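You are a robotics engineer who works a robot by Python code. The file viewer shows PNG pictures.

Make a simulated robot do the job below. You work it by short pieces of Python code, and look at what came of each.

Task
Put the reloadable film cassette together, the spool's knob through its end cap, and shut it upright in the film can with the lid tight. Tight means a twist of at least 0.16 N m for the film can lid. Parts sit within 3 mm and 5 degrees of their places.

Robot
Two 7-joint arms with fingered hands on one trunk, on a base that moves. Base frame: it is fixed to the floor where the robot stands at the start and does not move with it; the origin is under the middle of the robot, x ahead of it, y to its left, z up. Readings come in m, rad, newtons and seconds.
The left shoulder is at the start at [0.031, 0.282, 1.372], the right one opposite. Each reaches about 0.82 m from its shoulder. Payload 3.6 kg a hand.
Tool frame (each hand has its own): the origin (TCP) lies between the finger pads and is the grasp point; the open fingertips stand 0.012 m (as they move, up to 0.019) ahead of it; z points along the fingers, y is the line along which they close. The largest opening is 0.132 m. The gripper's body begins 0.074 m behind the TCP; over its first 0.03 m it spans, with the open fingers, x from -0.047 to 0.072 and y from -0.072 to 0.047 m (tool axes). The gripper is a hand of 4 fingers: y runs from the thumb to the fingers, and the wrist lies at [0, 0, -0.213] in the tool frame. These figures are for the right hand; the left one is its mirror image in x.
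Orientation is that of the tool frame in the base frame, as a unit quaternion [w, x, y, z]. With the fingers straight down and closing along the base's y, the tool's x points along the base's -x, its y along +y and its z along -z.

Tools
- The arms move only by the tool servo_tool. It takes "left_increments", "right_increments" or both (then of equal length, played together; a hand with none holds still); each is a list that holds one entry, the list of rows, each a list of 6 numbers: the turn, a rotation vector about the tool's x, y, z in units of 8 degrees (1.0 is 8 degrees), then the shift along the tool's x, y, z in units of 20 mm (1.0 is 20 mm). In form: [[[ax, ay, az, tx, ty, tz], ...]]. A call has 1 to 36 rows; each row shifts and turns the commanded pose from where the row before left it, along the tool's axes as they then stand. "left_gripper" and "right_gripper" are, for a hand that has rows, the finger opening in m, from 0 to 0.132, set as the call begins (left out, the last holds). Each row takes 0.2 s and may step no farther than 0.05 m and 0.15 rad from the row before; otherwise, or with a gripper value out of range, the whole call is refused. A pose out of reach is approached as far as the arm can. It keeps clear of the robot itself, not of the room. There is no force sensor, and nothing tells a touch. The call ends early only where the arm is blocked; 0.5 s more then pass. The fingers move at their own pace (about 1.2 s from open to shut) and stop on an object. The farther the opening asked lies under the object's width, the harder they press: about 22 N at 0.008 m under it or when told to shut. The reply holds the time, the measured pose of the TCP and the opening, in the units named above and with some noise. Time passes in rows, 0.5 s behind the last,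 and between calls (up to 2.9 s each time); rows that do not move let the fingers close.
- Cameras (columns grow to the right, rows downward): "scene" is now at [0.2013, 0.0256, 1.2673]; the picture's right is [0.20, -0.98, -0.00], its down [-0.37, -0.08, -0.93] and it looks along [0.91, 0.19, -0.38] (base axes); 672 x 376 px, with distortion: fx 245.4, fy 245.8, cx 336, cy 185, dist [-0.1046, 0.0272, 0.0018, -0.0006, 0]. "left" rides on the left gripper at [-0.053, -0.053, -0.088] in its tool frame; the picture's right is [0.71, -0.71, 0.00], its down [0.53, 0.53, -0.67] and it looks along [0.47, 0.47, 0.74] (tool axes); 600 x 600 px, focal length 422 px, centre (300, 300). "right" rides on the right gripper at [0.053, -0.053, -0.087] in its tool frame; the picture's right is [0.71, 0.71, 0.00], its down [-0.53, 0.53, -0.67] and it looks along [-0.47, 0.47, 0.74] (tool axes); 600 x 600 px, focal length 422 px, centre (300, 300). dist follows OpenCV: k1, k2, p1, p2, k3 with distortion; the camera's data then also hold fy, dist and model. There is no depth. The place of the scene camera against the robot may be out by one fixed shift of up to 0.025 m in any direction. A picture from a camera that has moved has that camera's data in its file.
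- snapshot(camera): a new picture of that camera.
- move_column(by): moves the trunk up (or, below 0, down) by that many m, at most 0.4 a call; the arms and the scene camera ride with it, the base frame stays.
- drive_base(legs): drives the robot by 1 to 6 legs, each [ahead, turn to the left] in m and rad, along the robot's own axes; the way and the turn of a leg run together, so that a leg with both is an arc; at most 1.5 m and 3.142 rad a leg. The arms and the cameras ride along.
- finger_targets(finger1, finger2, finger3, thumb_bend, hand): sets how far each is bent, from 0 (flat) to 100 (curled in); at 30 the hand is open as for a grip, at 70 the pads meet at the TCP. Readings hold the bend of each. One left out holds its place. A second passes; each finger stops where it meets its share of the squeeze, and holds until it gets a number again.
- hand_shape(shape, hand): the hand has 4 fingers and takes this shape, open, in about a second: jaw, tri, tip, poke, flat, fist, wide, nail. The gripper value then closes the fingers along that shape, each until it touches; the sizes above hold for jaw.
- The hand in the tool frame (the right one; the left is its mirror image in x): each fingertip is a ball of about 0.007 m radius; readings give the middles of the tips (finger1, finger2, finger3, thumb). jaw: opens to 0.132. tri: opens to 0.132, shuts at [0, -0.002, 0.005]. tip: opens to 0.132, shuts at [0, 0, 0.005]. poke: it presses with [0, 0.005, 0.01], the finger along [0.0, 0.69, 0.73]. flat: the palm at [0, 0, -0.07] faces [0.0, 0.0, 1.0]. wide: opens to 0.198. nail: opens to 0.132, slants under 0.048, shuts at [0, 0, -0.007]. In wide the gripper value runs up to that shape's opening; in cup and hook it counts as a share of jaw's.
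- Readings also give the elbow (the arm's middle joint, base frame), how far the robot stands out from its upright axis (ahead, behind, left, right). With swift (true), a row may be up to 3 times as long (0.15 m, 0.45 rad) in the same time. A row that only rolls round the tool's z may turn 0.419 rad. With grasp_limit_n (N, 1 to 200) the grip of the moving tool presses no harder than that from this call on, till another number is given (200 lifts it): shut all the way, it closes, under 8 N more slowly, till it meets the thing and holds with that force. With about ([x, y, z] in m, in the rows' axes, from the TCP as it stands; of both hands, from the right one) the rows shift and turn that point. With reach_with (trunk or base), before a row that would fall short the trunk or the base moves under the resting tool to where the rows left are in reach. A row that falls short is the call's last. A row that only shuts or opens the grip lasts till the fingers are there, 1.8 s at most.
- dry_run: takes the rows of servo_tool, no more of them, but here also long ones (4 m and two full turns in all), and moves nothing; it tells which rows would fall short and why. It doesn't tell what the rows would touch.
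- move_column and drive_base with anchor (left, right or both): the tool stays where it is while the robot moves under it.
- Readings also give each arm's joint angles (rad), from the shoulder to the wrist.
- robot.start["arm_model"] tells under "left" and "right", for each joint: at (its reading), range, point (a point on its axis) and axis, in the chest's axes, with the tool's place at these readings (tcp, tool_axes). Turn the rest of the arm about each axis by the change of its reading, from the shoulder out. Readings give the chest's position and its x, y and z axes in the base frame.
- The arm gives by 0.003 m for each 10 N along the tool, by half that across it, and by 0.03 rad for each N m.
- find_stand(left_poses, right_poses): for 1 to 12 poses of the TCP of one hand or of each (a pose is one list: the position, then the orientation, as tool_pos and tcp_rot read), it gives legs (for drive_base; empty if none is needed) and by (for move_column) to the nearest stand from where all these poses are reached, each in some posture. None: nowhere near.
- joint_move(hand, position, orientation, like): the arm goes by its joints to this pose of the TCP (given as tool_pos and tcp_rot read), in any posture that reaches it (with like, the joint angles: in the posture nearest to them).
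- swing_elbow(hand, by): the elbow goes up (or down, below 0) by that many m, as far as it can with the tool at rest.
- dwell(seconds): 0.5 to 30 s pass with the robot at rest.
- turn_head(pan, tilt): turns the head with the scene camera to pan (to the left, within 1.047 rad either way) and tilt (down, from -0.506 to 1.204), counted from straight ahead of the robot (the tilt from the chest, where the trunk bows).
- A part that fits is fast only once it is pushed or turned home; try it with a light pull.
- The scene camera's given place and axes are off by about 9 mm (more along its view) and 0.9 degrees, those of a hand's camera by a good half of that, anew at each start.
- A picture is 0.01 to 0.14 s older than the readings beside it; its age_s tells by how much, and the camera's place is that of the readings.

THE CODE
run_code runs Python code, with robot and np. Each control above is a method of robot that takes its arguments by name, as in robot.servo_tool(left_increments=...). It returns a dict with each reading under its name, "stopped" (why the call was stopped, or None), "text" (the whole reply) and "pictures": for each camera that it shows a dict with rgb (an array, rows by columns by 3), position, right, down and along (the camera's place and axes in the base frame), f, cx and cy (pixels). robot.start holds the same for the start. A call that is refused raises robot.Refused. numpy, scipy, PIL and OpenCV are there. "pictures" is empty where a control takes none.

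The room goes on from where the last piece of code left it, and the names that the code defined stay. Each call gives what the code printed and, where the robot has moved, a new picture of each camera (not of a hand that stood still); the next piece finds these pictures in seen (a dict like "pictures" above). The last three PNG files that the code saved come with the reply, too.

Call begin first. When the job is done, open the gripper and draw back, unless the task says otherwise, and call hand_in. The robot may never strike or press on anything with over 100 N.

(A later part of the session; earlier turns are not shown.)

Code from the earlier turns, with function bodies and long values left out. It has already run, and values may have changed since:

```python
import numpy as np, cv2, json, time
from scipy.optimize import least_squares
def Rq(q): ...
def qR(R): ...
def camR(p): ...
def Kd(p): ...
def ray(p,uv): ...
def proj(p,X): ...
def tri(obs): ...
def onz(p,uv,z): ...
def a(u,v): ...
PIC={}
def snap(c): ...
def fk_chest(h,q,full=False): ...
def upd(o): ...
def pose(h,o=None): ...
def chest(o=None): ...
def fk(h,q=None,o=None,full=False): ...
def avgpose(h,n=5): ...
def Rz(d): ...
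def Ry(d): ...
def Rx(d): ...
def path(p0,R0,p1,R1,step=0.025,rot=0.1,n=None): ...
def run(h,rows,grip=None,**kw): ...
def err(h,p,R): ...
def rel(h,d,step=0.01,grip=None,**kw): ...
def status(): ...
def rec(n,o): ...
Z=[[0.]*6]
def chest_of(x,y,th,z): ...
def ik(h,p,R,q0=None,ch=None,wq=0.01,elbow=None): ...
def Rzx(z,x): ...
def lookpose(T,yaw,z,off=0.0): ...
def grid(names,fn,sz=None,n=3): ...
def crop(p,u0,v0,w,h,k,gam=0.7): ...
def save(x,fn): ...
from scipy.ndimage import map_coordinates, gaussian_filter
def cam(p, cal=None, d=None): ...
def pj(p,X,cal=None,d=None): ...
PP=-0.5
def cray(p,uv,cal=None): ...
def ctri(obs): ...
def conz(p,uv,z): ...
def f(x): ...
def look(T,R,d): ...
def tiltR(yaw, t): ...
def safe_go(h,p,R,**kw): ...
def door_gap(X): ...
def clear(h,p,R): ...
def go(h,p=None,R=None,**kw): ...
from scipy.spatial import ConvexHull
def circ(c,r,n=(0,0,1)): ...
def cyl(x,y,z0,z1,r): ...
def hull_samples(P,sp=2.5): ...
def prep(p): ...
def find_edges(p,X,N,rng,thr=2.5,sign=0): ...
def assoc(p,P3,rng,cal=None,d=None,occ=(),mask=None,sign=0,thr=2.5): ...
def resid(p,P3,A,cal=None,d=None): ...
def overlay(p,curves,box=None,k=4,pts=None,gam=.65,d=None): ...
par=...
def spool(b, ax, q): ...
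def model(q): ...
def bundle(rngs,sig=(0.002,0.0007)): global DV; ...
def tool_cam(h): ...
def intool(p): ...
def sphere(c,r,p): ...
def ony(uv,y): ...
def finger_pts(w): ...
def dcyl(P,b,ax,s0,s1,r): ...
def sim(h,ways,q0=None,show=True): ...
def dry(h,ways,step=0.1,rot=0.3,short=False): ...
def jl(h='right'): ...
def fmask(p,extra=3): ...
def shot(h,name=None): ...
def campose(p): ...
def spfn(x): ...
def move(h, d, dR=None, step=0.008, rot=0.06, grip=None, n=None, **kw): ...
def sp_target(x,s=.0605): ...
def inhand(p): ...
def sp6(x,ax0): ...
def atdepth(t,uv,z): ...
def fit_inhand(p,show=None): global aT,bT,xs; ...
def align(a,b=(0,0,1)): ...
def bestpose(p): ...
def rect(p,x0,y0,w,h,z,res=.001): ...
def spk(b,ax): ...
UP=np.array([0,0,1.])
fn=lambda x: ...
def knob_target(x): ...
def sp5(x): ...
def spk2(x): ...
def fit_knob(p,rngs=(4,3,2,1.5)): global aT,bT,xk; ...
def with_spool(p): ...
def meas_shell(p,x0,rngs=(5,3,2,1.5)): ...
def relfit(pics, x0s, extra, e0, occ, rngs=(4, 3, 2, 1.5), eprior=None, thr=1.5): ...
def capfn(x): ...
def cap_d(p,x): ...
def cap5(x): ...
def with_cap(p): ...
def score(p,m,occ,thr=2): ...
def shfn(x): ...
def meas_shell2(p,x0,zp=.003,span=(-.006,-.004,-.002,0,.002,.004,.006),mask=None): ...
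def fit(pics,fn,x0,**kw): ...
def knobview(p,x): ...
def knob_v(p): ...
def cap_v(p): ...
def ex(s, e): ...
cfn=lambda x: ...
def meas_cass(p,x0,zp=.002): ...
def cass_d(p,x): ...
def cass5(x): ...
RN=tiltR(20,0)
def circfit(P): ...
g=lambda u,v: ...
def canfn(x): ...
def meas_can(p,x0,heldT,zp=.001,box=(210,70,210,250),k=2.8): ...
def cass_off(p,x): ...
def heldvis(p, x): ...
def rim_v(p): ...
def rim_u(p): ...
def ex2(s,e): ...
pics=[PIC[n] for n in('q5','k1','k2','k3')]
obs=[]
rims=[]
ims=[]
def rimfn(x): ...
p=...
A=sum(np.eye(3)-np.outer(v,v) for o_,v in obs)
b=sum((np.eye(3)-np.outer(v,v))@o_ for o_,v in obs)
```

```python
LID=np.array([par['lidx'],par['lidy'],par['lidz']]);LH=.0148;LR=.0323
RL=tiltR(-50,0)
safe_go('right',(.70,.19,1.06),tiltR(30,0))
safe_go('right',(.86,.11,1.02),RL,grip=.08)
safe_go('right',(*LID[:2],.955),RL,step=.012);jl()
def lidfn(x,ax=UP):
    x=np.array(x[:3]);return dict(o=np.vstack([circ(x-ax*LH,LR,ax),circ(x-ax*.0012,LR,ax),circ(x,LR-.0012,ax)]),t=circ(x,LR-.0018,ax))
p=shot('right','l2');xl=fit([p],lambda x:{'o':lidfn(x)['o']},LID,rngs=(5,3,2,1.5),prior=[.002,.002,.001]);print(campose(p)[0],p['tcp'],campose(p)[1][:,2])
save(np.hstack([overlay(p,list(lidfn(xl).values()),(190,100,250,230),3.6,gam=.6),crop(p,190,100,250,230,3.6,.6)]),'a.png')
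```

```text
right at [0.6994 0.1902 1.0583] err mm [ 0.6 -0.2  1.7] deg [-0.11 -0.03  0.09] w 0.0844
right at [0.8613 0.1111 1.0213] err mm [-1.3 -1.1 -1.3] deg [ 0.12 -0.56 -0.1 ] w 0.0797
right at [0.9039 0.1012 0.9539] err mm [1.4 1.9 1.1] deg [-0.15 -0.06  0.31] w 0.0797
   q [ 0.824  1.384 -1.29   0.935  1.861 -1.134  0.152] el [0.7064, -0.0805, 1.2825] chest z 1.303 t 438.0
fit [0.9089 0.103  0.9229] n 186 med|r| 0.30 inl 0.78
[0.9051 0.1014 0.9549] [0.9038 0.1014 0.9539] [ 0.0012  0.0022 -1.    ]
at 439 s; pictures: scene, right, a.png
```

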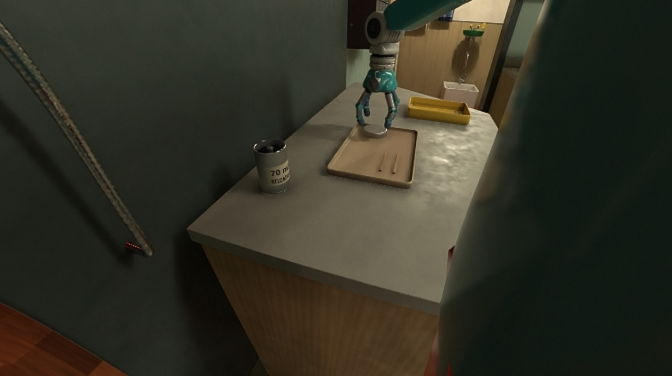

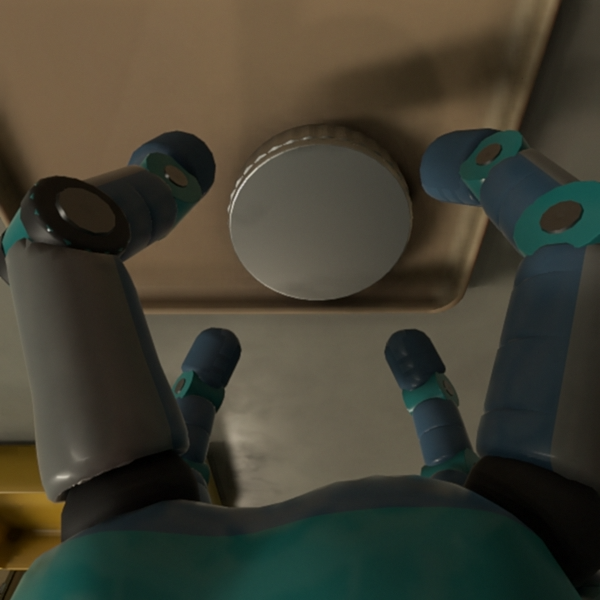

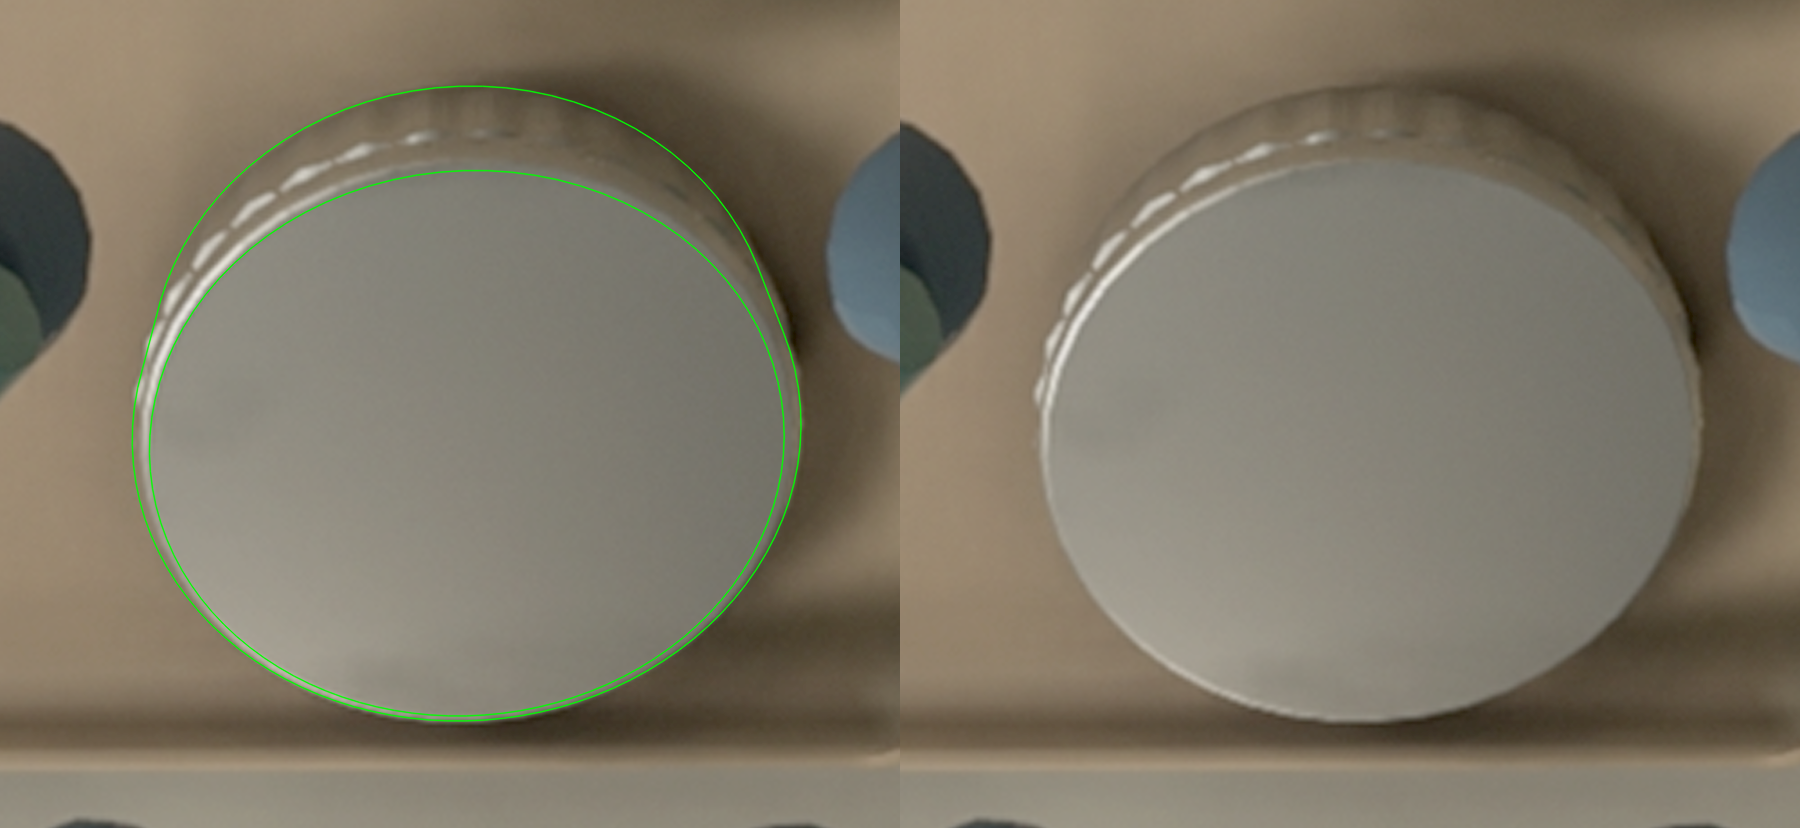

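```python
print('far rim',conz(p,(300,311),.916),'floor edge',conz(p,(300,297),.908),'left rim',conz(p,(487,220),.916),conz(p,(460,220),.908))
def lid_d(p,x): return np.array(x)+[0,0,-.0012]-campose(p)[0]
lf=lambda x:{'o':lidfn(x)['o']}
move('right',lid_d(p,xl)+[-.001,0,.012],step=.006,grip=.074)
p=shot('right','l3');xl=fit([p],lf,xl,rngs=(5,3,2,1.5),prior=[.002,.002,.001]);d=lid_d(p,xl);print(d*1000)
move('right',d+[0,0,.003],step=.003)
p=shot('right','l4');xl=fit([p],lf,xl,rngs=(5,3,2,1.5),prior=[.002,.002,.001]);d=lid_d(p,xl);print(d*1000,p['tips'].tolist())
save(overlay(p,list(lidfn(xl).values()),(160,130,310,260),3.4,gam=.6),'a.png')
```

```text
far rim [0.952  0.0924 0.916 ] floor edge [0.951  0.0925 0.908 ] left rim [0.9133 0.1635 0.916 ] [0.9176 0.1568 0.908 ]
fit [0.9089 0.1032 0.9226] n 182 med|r| 0.37 inl 0.74
[  1.6389  -0.1958 -13.0621]
fit [0.9075 0.1033 0.9219] n 189 med|r| 0.35 inl 0.75
[-0.4991 -0.3668 -2.6117] [[0.0432, 0.0006, 0.0051], [-0.0001, 0.0427, 0.0045], [-0.0429, 0.0001, 0.005], [0.0005, -0.0432, 0.0053]]
at 442 s; pictures: scene, right, a.png
```

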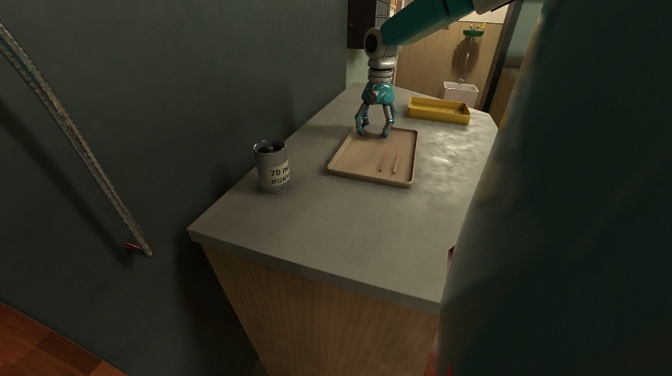

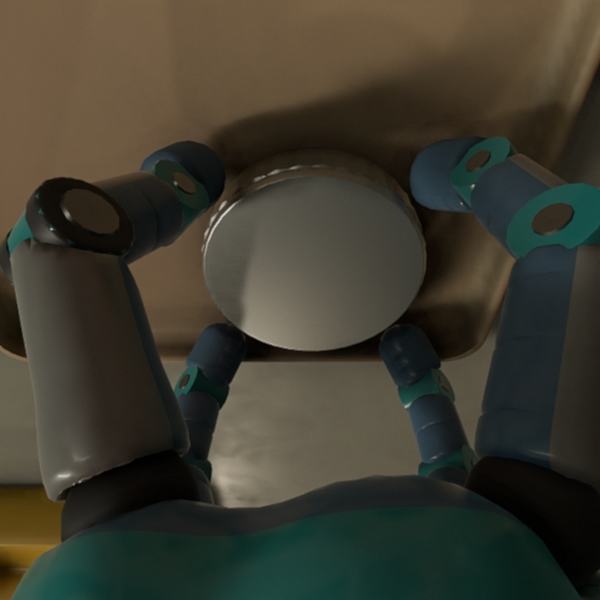

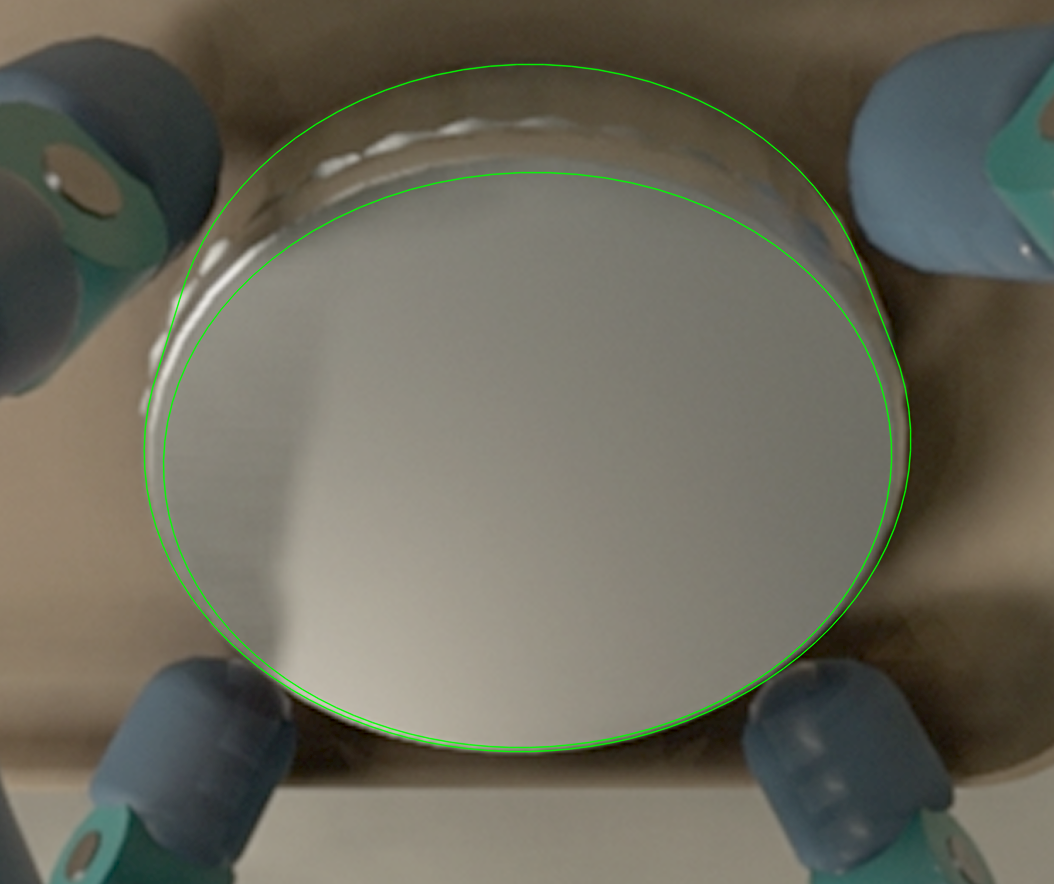

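```python
move('right',[-.0003,-.0003,-.0022],step=.0015)
shot('right','l5')
o=run('right',Z*4,grip=0.0,grasp_limit_n=14);print(o['right_grip_width'],o['right_fingertips'])
p=shot('right','l6');Rg=bestpose(p)[1];print('tool z',Rg[:,2])
o=move('right',[0,0,.025],step=.004);print(o['right_grip_width'],o['right_fingertips'])
p=shot('right','l7')
upT=Rg.T@UP
m=np.zeros((600,600),np.uint8)
for poly in([(255,140),(378,140),(378,175),(255,175)],[(190,240),(440,240),(440,300),(405,312),(365,345),(365,365),(265,365),(265,345),(222,312),(190,300)]): cv2.fillPoly(m,[np.array(poly)],1)
LM=m;t=inhand(p);t['mask']=m
lT=fit([t],lambda x:{'o':lidfn(x,upT)['o']},[0,0,-.001],rngs=(5,3,2,1.5),prior=[.001,.001,.002],thr=1.5)
save(np.hstack([crop(PIC['l6'],170,130,290,250,3,.6),overlay(t,list(lidfn(lT,upT).values()),(170,130,290,250),3,gam=.6)]),'a.png')
```

```text
0.06 [[0.037, -0.0001, 0.0055], [0.0004, 0.036, 0.0048], [-0.0359, 0.0, 0.0054], [-0.001, -0.036, 0.0053]]
tool z [ 0.001   0.0023 -1.    ]
0.06 [[0.037, -0.0001, 0.0055], [0.0004, 0.036, 0.0048], [-0.0359, 0.0, 0.0054], [-0.001, -0.036, 0.0053]]
fit [-0.0001  0.0002 -0.0015] n 119 med|r| 0.30 inl 0.92
at 447 s; pictures: scene, right, a.png
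```

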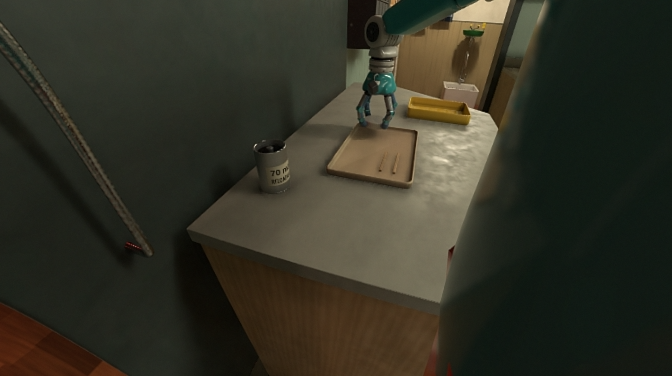

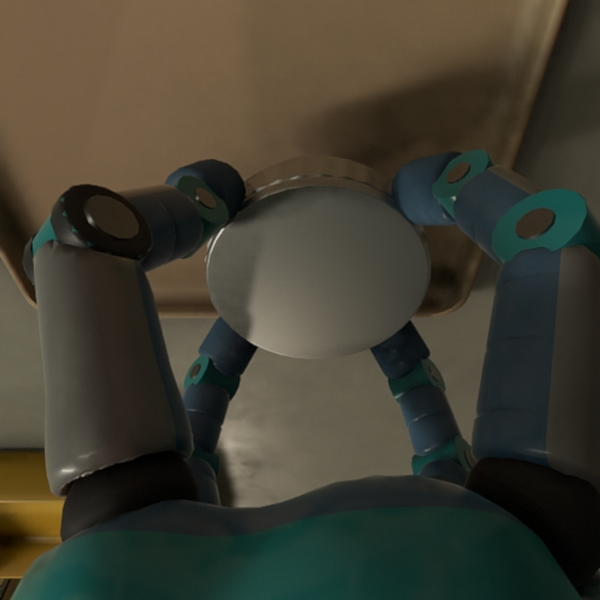

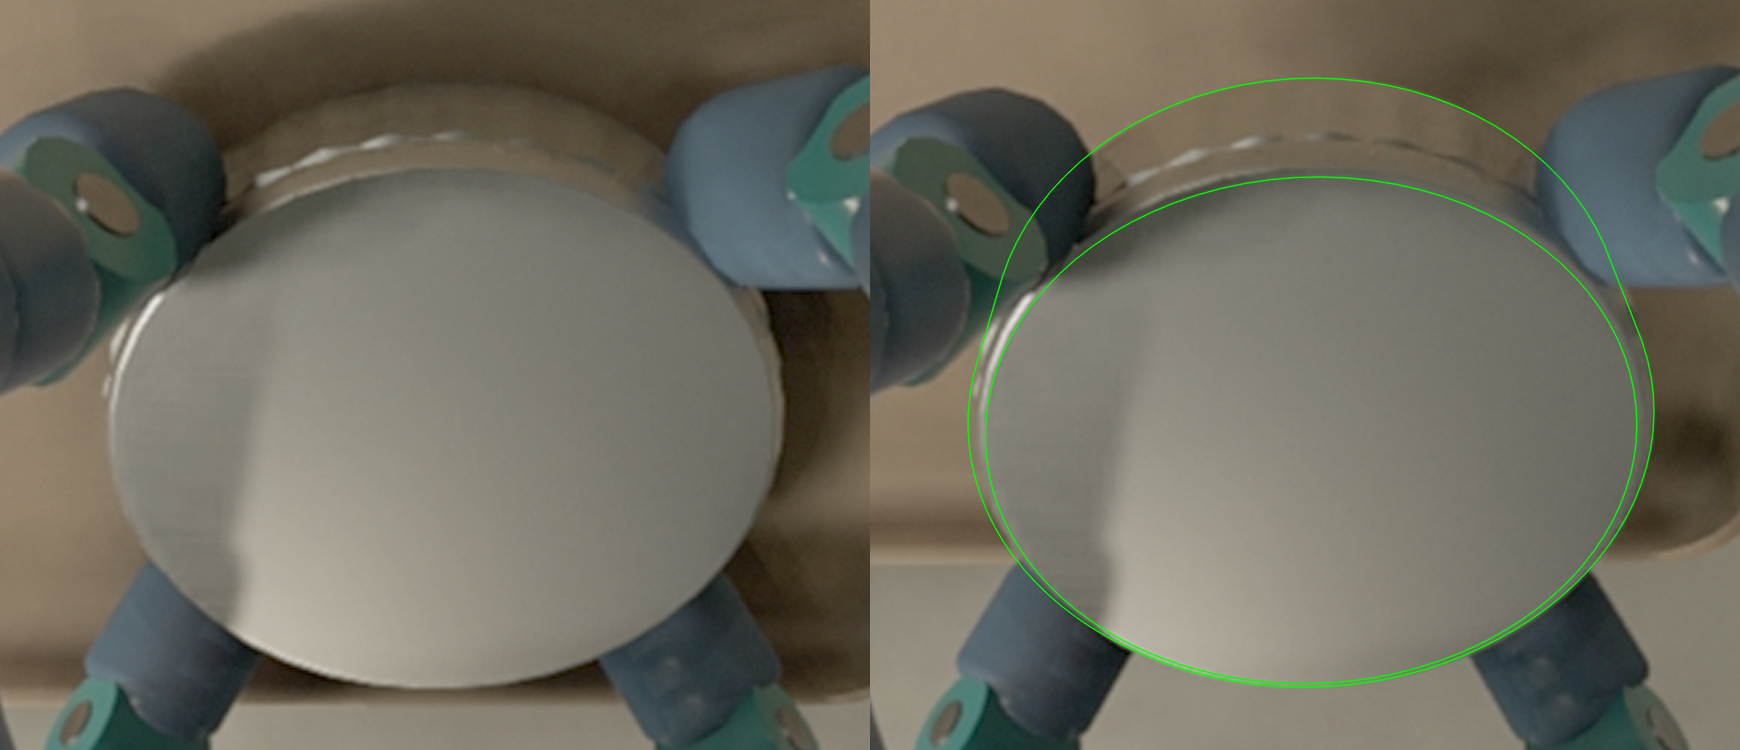

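```python
def arcres(p,c,r,pts):
    P=pj(p,circ(c,r));P=P[ConvexHull(P).vertices].astype(np.float32)
    return np.array([cv2.pointPolygonTest(P*16,(float(u)*16,float(v)*16),True)/16 for u,v in pts])
g=lambda u,v:(200+(u-1.5)/4,130+(v-1.5)/4)
t5=intool(PIC['q5'])
inner=[g(*u) for u in[(480,205),(350,222),(250,265),(600,215),(690,252)]];outer=[g(*u) for u in[(97,470),(845,450),(480,773),(215,712),(740,690),(130,610),(810,590)]]
upq=campose(PIC['q5'])[1].T@UP
def f(x): return np.r_[[cv2.pointPolygonTest((pj(t5,circ(x[:3]-upq*dz,r,upq))*64).astype(np.float32),(u*64.,v*64.),True)/64 for r,dz,pts in[(.0264,.0002,inner),(.029,.0008,outer)] for u,v in pts]]
s_=least_squares(f,[0,0,.0125],diff_step=None,x_scale=1e-3,jac=lambda x:np.array([(f(x+e*2e-5)-f(x-e*2e-5))/4e-5 for e in np.eye(3)]).T);print('rim in tool',s_.x*1000,s_.fun.round(1));rim5=s_.x
def labfn(c,e,ax=UP):
    c=np.array(c[:3]);return dict(lt=circ(c-ax*e[0],e[2],ax),lb=circ(c-ax*e[1],e[2],ax),o=np.vstack([circ(c-ax*.082,e[2],ax),circ(c-ax*.012,e[2],ax)]))
def label_mask(p):
    im=cv2.GaussianBlur(p['rgb'],(0,0),1).astype(float);y=(im[...,0]+im[...,1])/2-im[...,2];br=im.mean(2);box=np.zeros((600,600),bool);box[20:200,225:410]=1
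    th=np.percentile(br[box],93)*.8;m=((br>th)&(y>12)&box).astype(np.uint8);m=cv2.morphologyEx(m,cv2.MORPH_CLOSE,np.ones((9,9)))
    n,L,st,_=cv2.connectedComponentsWithStats(m);m=(L==1+st[1:,4].argmax()).astype(np.uint8);return m
def label_pts(p):
    m=label_mask(p);g=prep(p).mean(2);top=[];bot=[];us=np.where(m.sum(0)>12)[0]
    for u in us[6:-6:2]:
        vs=np.where(m[:,u])[0]
        for v,sg,L in((vs.min(),1,top),(vs.max(),-1,bot)):
            c=g[v-4:v+5,u-1:u+2].mean(1);d=sg*np.gradient(c);i=d[1:-1].argmax()+1
            L.append((u,v-4+i+np.clip((d[i-1]-d[i+1])/(2*(d[i-1]-2*d[i]+d[i+1])-1e-9),-1,1)))
    return np.array(top),np.array(bot)
def lab_res(p,c,e,ax,pts):
    out=[]
    for uv,h in((pts[0],e[1]),(pts[1],e[0])):
        R,o=cam(p);V=np.c_[(uv[:,0]-p['cx']-PP)/p['f'],(uv[:,1]-p['cy']-PP)/p['f'],np.ones(len(uv))]@R.T
        cc=np.array(c)-ax*h;X=o+V*(((cc-o)@ax)/(V@ax))[:,None];out.append((np.linalg.norm(X-cc,axis=1)-e[2])*1000)
    return np.concatenate(out)
pts5=label_pts(t5)
s_=least_squares(lambda e:lab_res(t5,rim5,e,upq,pts5),[.033,.066,.0296],x_scale=1e-3,loss='soft_l1',f_scale=.1);EL=s_.x;print('label top, bottom, radius',EL,np.median(abs(s_.fun)))
save(overlay(t5,[circ(rim5,.029,upq),circ(rim5,.0264,upq),*labfn(rim5,EL,upq).values()],(200,70,230,270),3.5,pts=np.vstack(pts5)),'a.png')
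CAN=np.array([.6203,.2703,.9885])
safe_go('right',(.86,.11,1.03),RL,step=.015)
safe_go('right',(.70,.20,1.04),RN,step=.015,rot=.08)
RN2=align(RN@upT)@RN
safe_go('right',CAN+[0,0,.0138+.022],RN2,step=.01)
pc,Rc=bestpose(shot('right'));move('right',CAN+[0,0,.0138+.012]-pc,RN2@Rc.T,step=.004)
def meas_lab(p,z=None,zs=.001):
    t=intool(p);ax=bestpose(p)[1].T@UP;pts=label_pts(t);c0=np.array([0,0,.02 if z is None else z])
    s_=least_squares(lambda c:np.r_[lab_res(t,c,EL,ax,pts),(c[2]-c0[2])/zs*.3*(z is not None)],c0,x_scale=1e-3,loss='soft_l1',f_scale=.1)
    print('  rim in tool (mm)',(s_.x*1000).round(1),'res %.2f'%np.median(abs(s_.fun)),'up in tool',ax.round(4))
    return s_.x,overlay(t,[circ(s_.x,.029,ax),*labfn(s_.x,EL,ax).values()],(190,50,250,320),3,pts=np.vstack(pts))
meas_lab(PIC['q5']);meas_lab(PIC['k1'])
p=shot('right','m1');c,im=meas_lab(p);save(im,'b.png')
```

```text
rim in tool [ 0.1572  0.7768 11.9465] [ 1.4  0.5 -0.9 -0.6 -1.6  1.   0.8  1.5 -1.9 -1.6 -0.   1.1]
label top, bottom, radius [0.0267 0.0665 0.0295] 0.03142773370925882
right at [0.8606 0.1096 1.0303] err mm [-0.6  0.4 -0.3] deg [-0.16  0.2  -0.2 ] w 0.0598
right at [0.6993 0.2003 1.0397] err mm [ 0.7 -0.3  0.3] deg [0.11 0.02 0.08] w 0.0599
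right at [0.6214 0.2721 1.0238] err mm [-1.1 -1.8  0.5] deg [-0.22 -0.07  0.08] w 0.0604
  rim in tool (mm) [-0.1  1.  12.8] res 0.02 up in tool [ 0.0018  0.0027 -1.    ]
  rim in tool (mm) [-0.   1.8 35.8] res 0.03 up in tool [ 0.0019  0.0025 -1.    ]
  rim in tool (mm) [-0.5  2.7 26.2] res 0.02 up in tool [-0.0051 -0.0028 -1.    ]
at 458 s; pictures: scene, right, a.png, b.png
```

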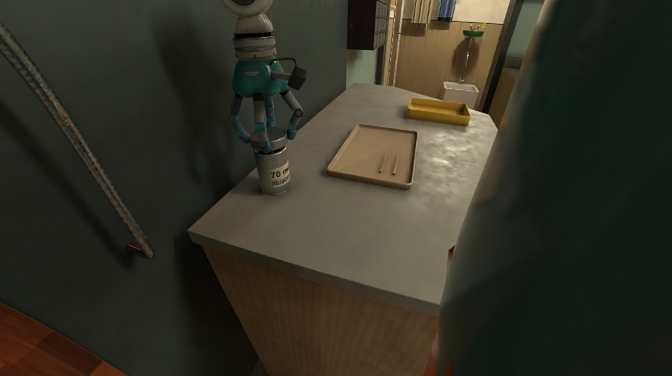

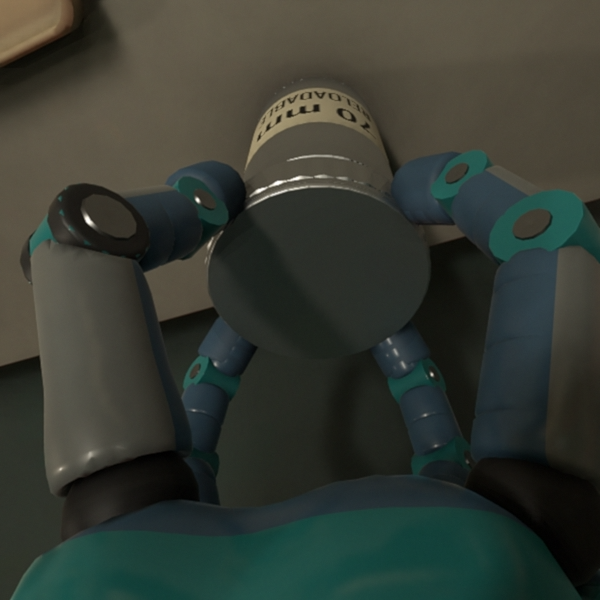

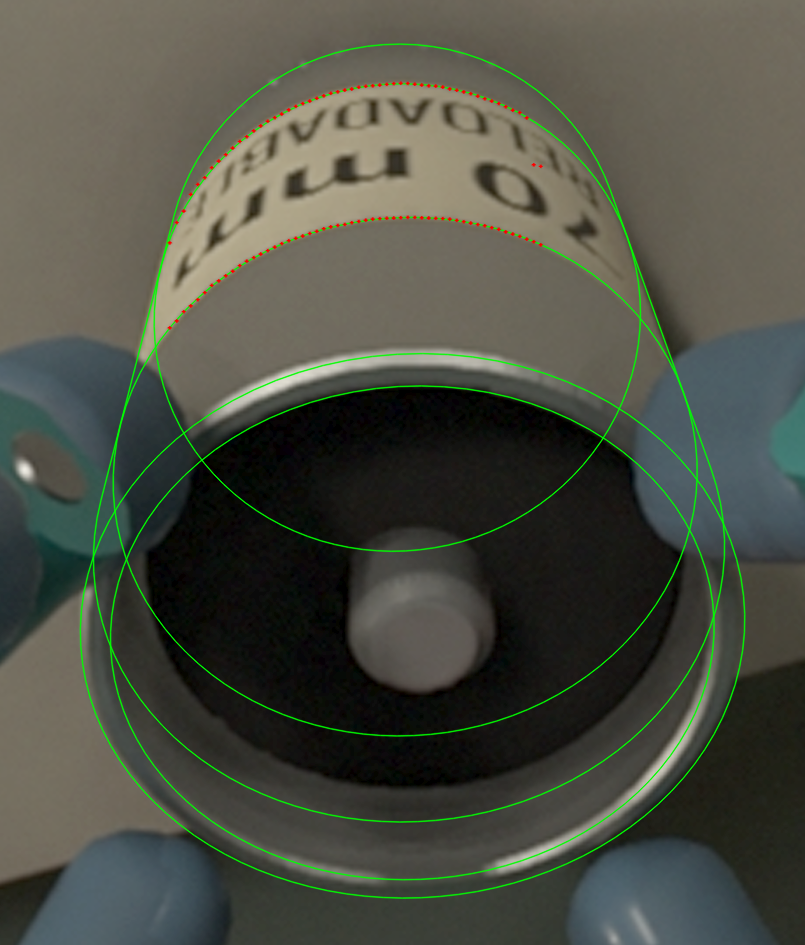

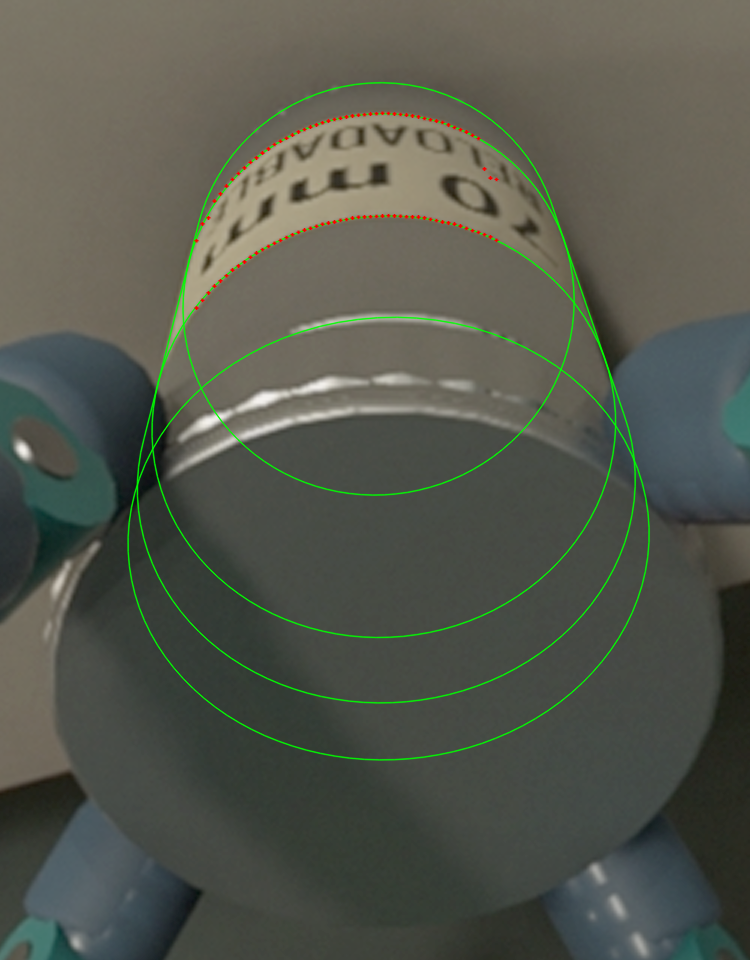

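```python
def center(c,p,ztgt,gain=1.0,tgt=(0,.0003)):
    Rc=bestpose(p)[1];d=Rc@(np.array(c)-[*tgt,ztgt]);d[:2]*=gain;move('right',d,step=.003)
center(c,p,.017)
p=shot('right');c,im=meas_lab(p)
for i in range(3):
    if np.hypot(c[0],c[1]-.0003)<.0006: break
    center(c,p,c[2],.7);p=shot('right');c,im=meas_lab(p)
PIC['m2']=p;save(im,'a.png')
```

```text
rim in tool (mm) [-0.6  0.7 17.4] res 0.02 up in tool [-0.0044 -0.0027 -1.    ]
  rim in tool (mm) [-0.6 -0.5 17.3] res 0.03 up in tool [-0.0053 -0.0033 -1.    ]
  rim in tool (mm) [-0.2  0.1 17.6] res 0.02 up in tool [-0.0052 -0.0029 -1.    ]
at 462 s; pictures: scene, right, a.png
```

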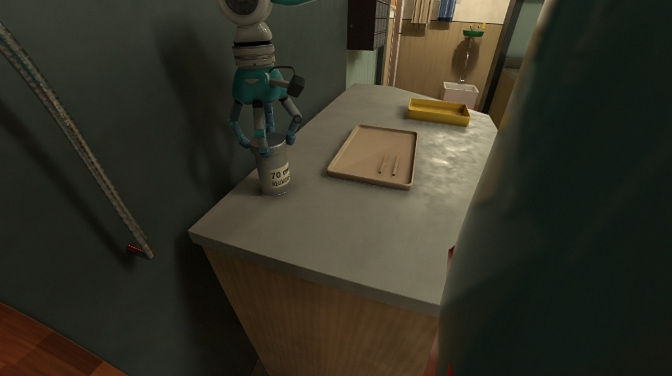

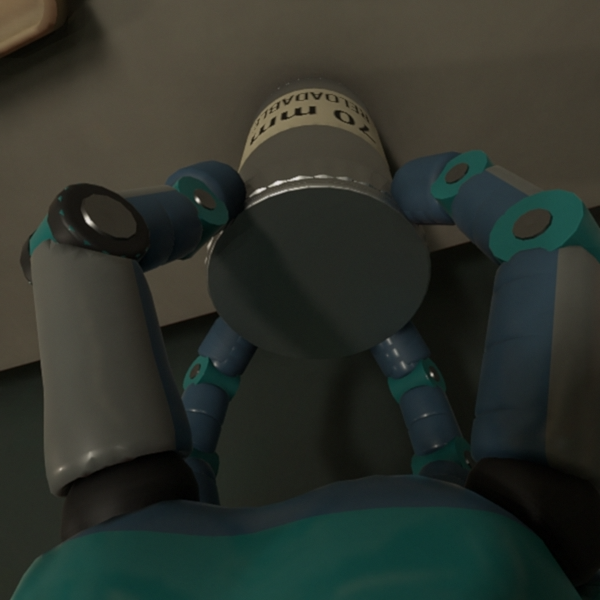

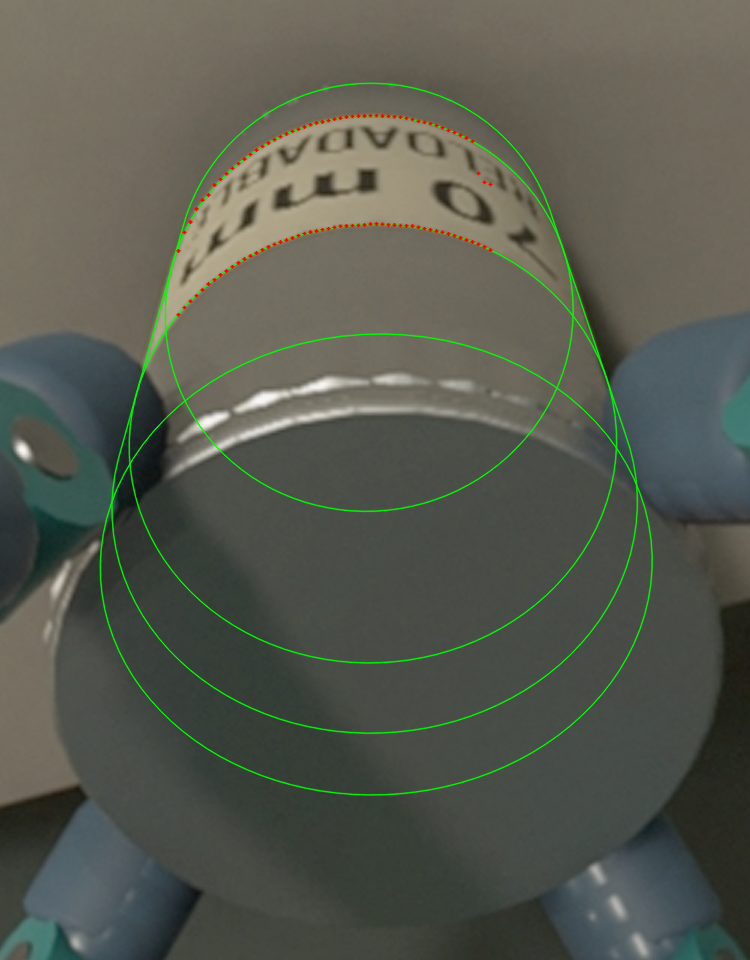

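```python
zprev=c[2];hist=[]
for i in range(8):
    move('right',[0,0,-.002],step=.001)
    p=shot('right');c,im=meas_lab(p);hist.append((campose(p)[0][2],p['tcp'][2],c[2]));print('    z',np.round(hist[-1],4),fk('right')[0][2].round(4))
    if len(hist)>2 and hist[-3][2]-c[2]<.0018: break
PIC['m3']=p;save(im,'a.png')
```

```text
rim in tool (mm) [ 0.6  0.1 14.5] res 0.02 up in tool [-0.0033 -0.0043 -1.    ]
    z [1.0016 1.0025 0.0145] 1.004
  rim in tool (mm) [-0.4  0.9 12.7] res 0.03 up in tool [-0.0043 -0.0037 -1.    ]
    z [0.9987 0.9997 0.0127] 1.0013
  rim in tool (mm) [-1.2  1.3 11.8] res 0.03 up in tool [-0.0059 -0.0032 -1.    ]
    z [0.9984 0.9975 0.0118] 0.9999
  rim in tool (mm) [-0.4  1.   9. ] res 0.02 up in tool [-0.0055 -0.0032 -1.    ]
    z [0.9974 0.996  0.009 ] 0.9974
  rim in tool (mm) [-1.8  1.8  9. ] res 0.04 up in tool [-0.0056 -0.0021 -1.    ]
    z [0.9942 0.9926 0.009 ] 0.9955
  rim in tool (mm) [-1.7  1.6  8.5] res 0.04 up in tool [-0.0059 -0.0016 -1.    ]
    z [0.994  0.9924 0.0085] 0.9952
at 471 s; pictures: scene, right, a.png
```

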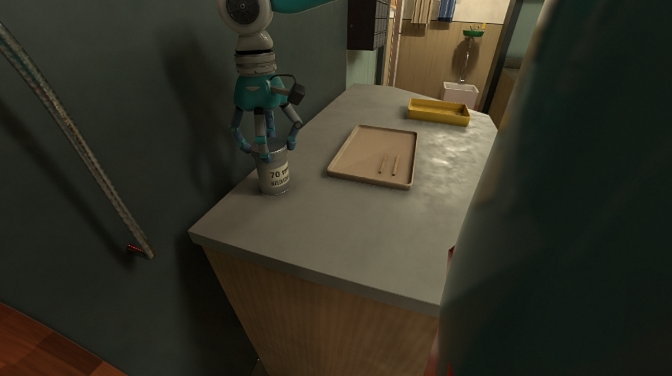

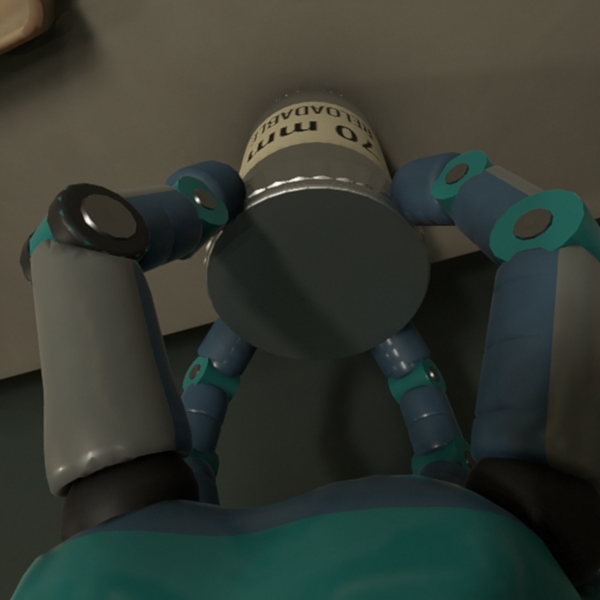

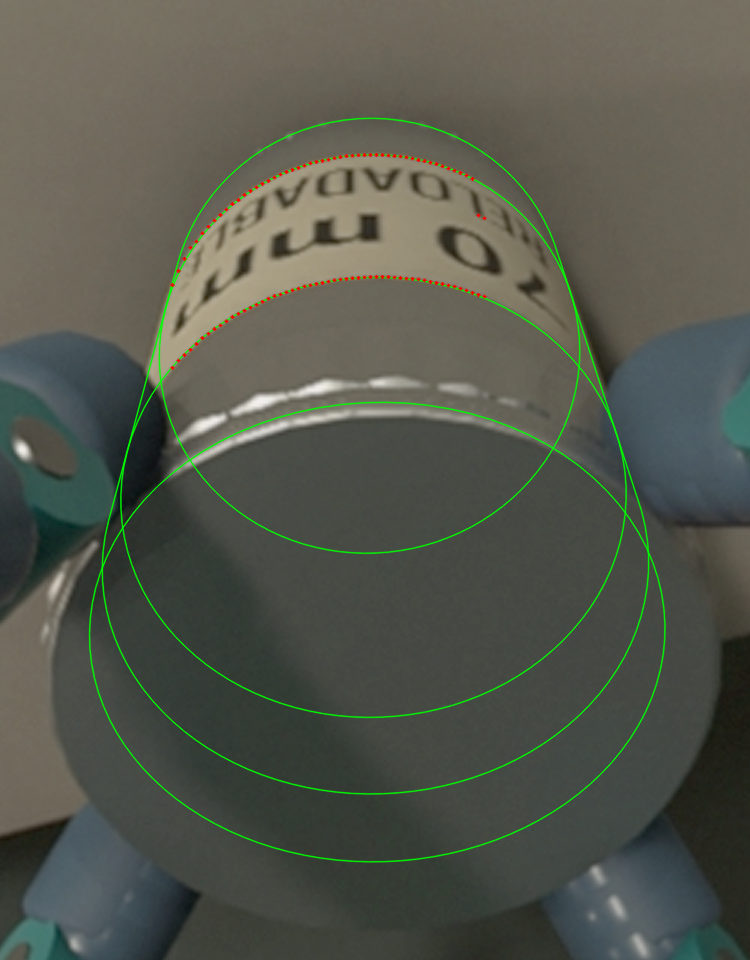

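```python
def unwrap(p,c,ax=UP,az=np.arange(-180,180,.5),hs=np.arange(.02,.075,.0005)):
    e1=np.cross([0,1,0],ax);e1/=np.linalg.norm(e1);e2=np.cross(ax,e1);A,H=np.meshgrid(np.deg2rad(az),hs)
    N=np.cos(A)[...,None]*e1+np.sin(A)[...,None]*e2;X=np.array(c)-H[...,None]*ax+N*.0295
    uv=pj(p,X.reshape(-1,3));o=cam(p)[1];V=o-X;V/=np.linalg.norm(V,axis=2,keepdims=True);ok=(V*N).sum(2)>.08
    im=np.stack([map_coordinates(p['rgb'][...,k].astype(float),[uv[:,1],uv[:,0]],order=1).reshape(A.shape) for k in range(3)],-1)
    if 'mask' in p: ok&=map_coordinates(p['mask'].astype(float),[uv[:,1],uv[:,0]],order=0).reshape(A.shape)>0
    return im*ok[...,None],ok
def can_under(p,z=.0055):
    pc,Rc=campose(p);return pc+Rc@[0,0,z]
def scene_can(): return crop(snap('scene'),235,125,80,85,4,.7)
def yaw_of(R): return np.rad2deg(np.arctan2(-R[0,1],R[1,1]))
def twist(deg,dz=0,rate=4,**kw):
    # turn about the tool's z (clockwise from above for deg>0), going down by dz
    n=max(1,int(np.ceil(abs(deg)/rate)));return run('right',[[0.,0.,deg/n/8,0.,0.,dz/n/.02]]*n,**kw)
U_=[unwrap(p,can_under(p))[0]];SC=[scene_can()]
move('right',[0,0,-.0015])
for k in range(2):
    o=twist(47.5,.0005);p=shot('right');U_.append(unwrap(p,can_under(p))[0]);SC.append(scene_can())
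    print('yaw %.1f'%yaw_of(p['R']),campose(p)[0],p['tcp'],fk('right')[0],p['tips'].tolist());jl()
    if o['stopped']: break
PIC['m4']=p
save((255*(np.vstack(U_)/255)**.6).astype(np.uint8).repeat(2,0).repeat(2,1),'a.png');save(np.hstack(SC),'b.png')
```

```text
yaw -27.3 [0.6202 0.2714 0.9928] [0.6199 0.271  0.9928] [0.6185 0.2712 0.9946] [[0.037, -0.0001, 0.0055], [0.0004, 0.036, 0.0048], [-0.0363, 0.0004, 0.0049], [0.0004, -0.0357, 0.0043]]
   q [ 1.079  1.171 -1.3    1.702  1.463 -1.286  0.852] el [0.6908, 0.0043, 1.2922] chest z 1.3086 t 474.6
yaw -74.6 [0.6209 0.2707 0.9923] [0.6196 0.2707 0.9924] [0.6186 0.2706 0.993 ] [[0.037, -0.0001, 0.0055], [0.0004, 0.036, 0.0048], [-0.0363, 0.0004, 0.0049], [0.0004, -0.0357, 0.0043]]
   q [ 1.054  1.164 -1.269  1.698  1.45  -1.3    1.672] el [0.6917, 0.0038, 1.2864] chest z 1.3091 t 478.1
at 478 s; pictures: scene, right, a.png, b.png
```

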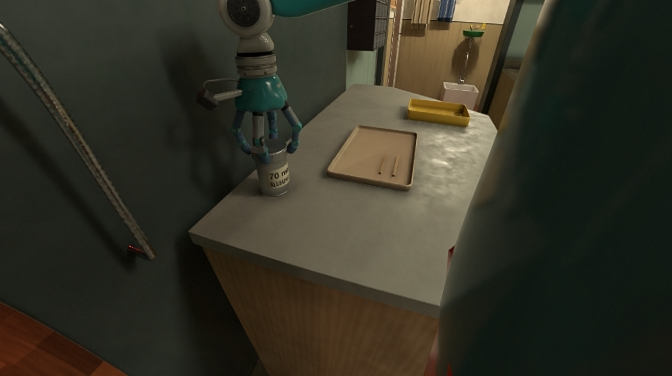

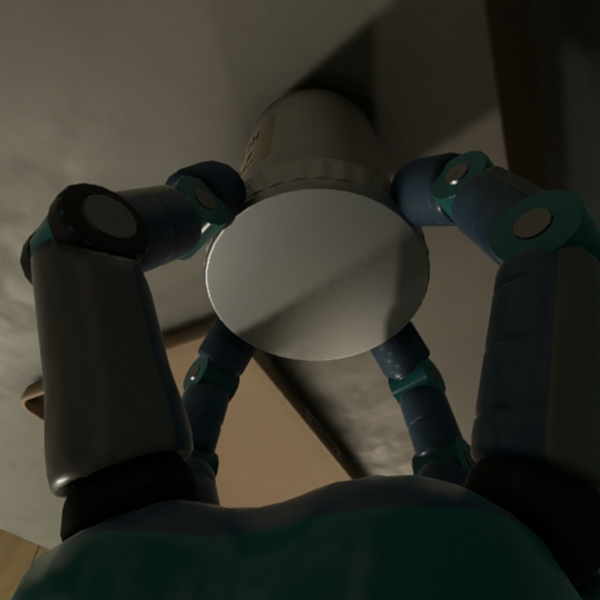

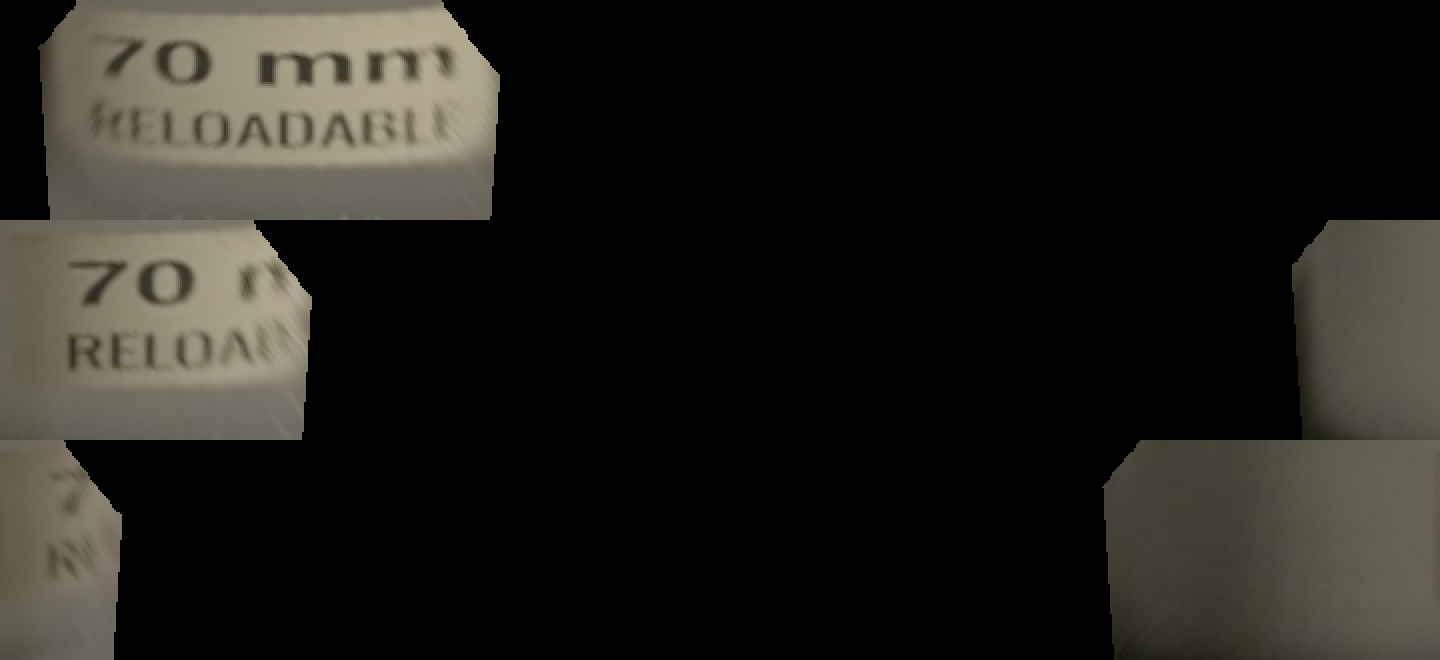

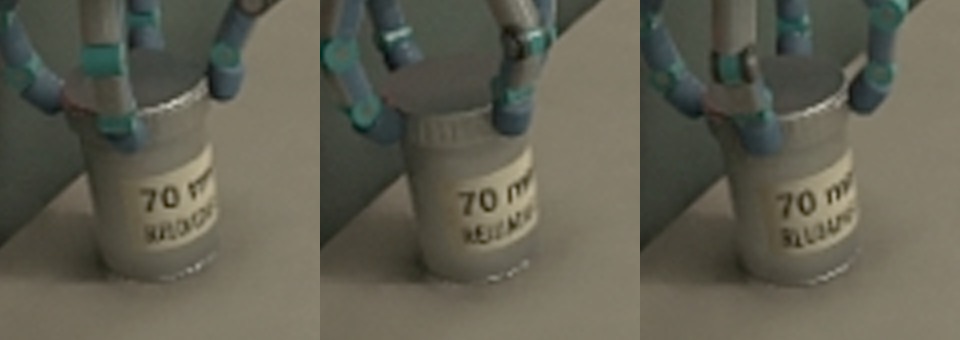

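```python
move('right',[0,0,.003],step=.0015)
run('right',Z*3,grip=.08)
def meas_lid(p,x0,zp=.002):
    best=[];al=p['along']*[1,1,0];al/=np.linalg.norm(al);m=p['mask'].copy();m[:200]=0;p2=dict(p);p2['mask']=m
    lf2=lambda x:{'o':np.vstack([circ(np.array(x[:3])-[0,0,.004],.0324),circ(np.array(x[:3])-[0,0,.001],.0318),circ(x[:3],.031)])}
    for a_ in(-.002,0,.002):
        x=fit([p2],lf2,np.array(x0)+al*a_,rngs=(4,2,1.5),prior=[.003,.003,zp],thr=1.5,v=False);best.append((int(score(p2,lf2(x),{},1.5)),x))
    sc,x=max(best,key=lambda b:b[0]);pc,Rc=campose(p);print('  lid',[b[0] for b in best],x,'in tool',((x-pc)@Rc*1000).round(1))
    return x,overlay(p,list(lidfn(x).values()),(170,70,290,310),2.2,gam=.6)
ims=[];p=shot('right');xl,im=meas_lid(p,campose(p)[0]+[0,0,.001]);ims.append(im)
twist(-95,rate=10);p=shot('right','m5');xl,im=meas_lid(p,xl);ims.append(im);c,_=meas_lab(p)
twist(-120,rate=10);p=shot('right','m6');xl,im=meas_lid(p,xl);ims.append(im);print(yaw_of(p['R']),bestpose(p)[1][:,2]);jl()
save(np.hstack(ims),'a.png')
```

```text
lid [135, 128, 124] [0.6205 0.2711 0.994 ] in tool [-1.   0.6 -0.5]
  lid [104, 103, 31] [0.6193 0.2727 0.9937] in tool [-1.3  1.5  0.5]
  rim in tool (mm) [-1.2  1.1  6.9] res 0.02 up in tool [-0.001  -0.0015 -1.    ]
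  lid [140, 139, 139] [0.6176 0.2721 0.9931] in tool [-2.   0.9  0.5]
140.01429979137637 [ 0.0026  0.0015 -1.    ]
   q [ 1.112  1.183 -1.337  1.714  1.48  -1.271 -2.061] el [0.6899, 0.0045, 1.2966] chest z 1.3039 t 487.3
at 487 s; pictures: scene, right, a.png
```

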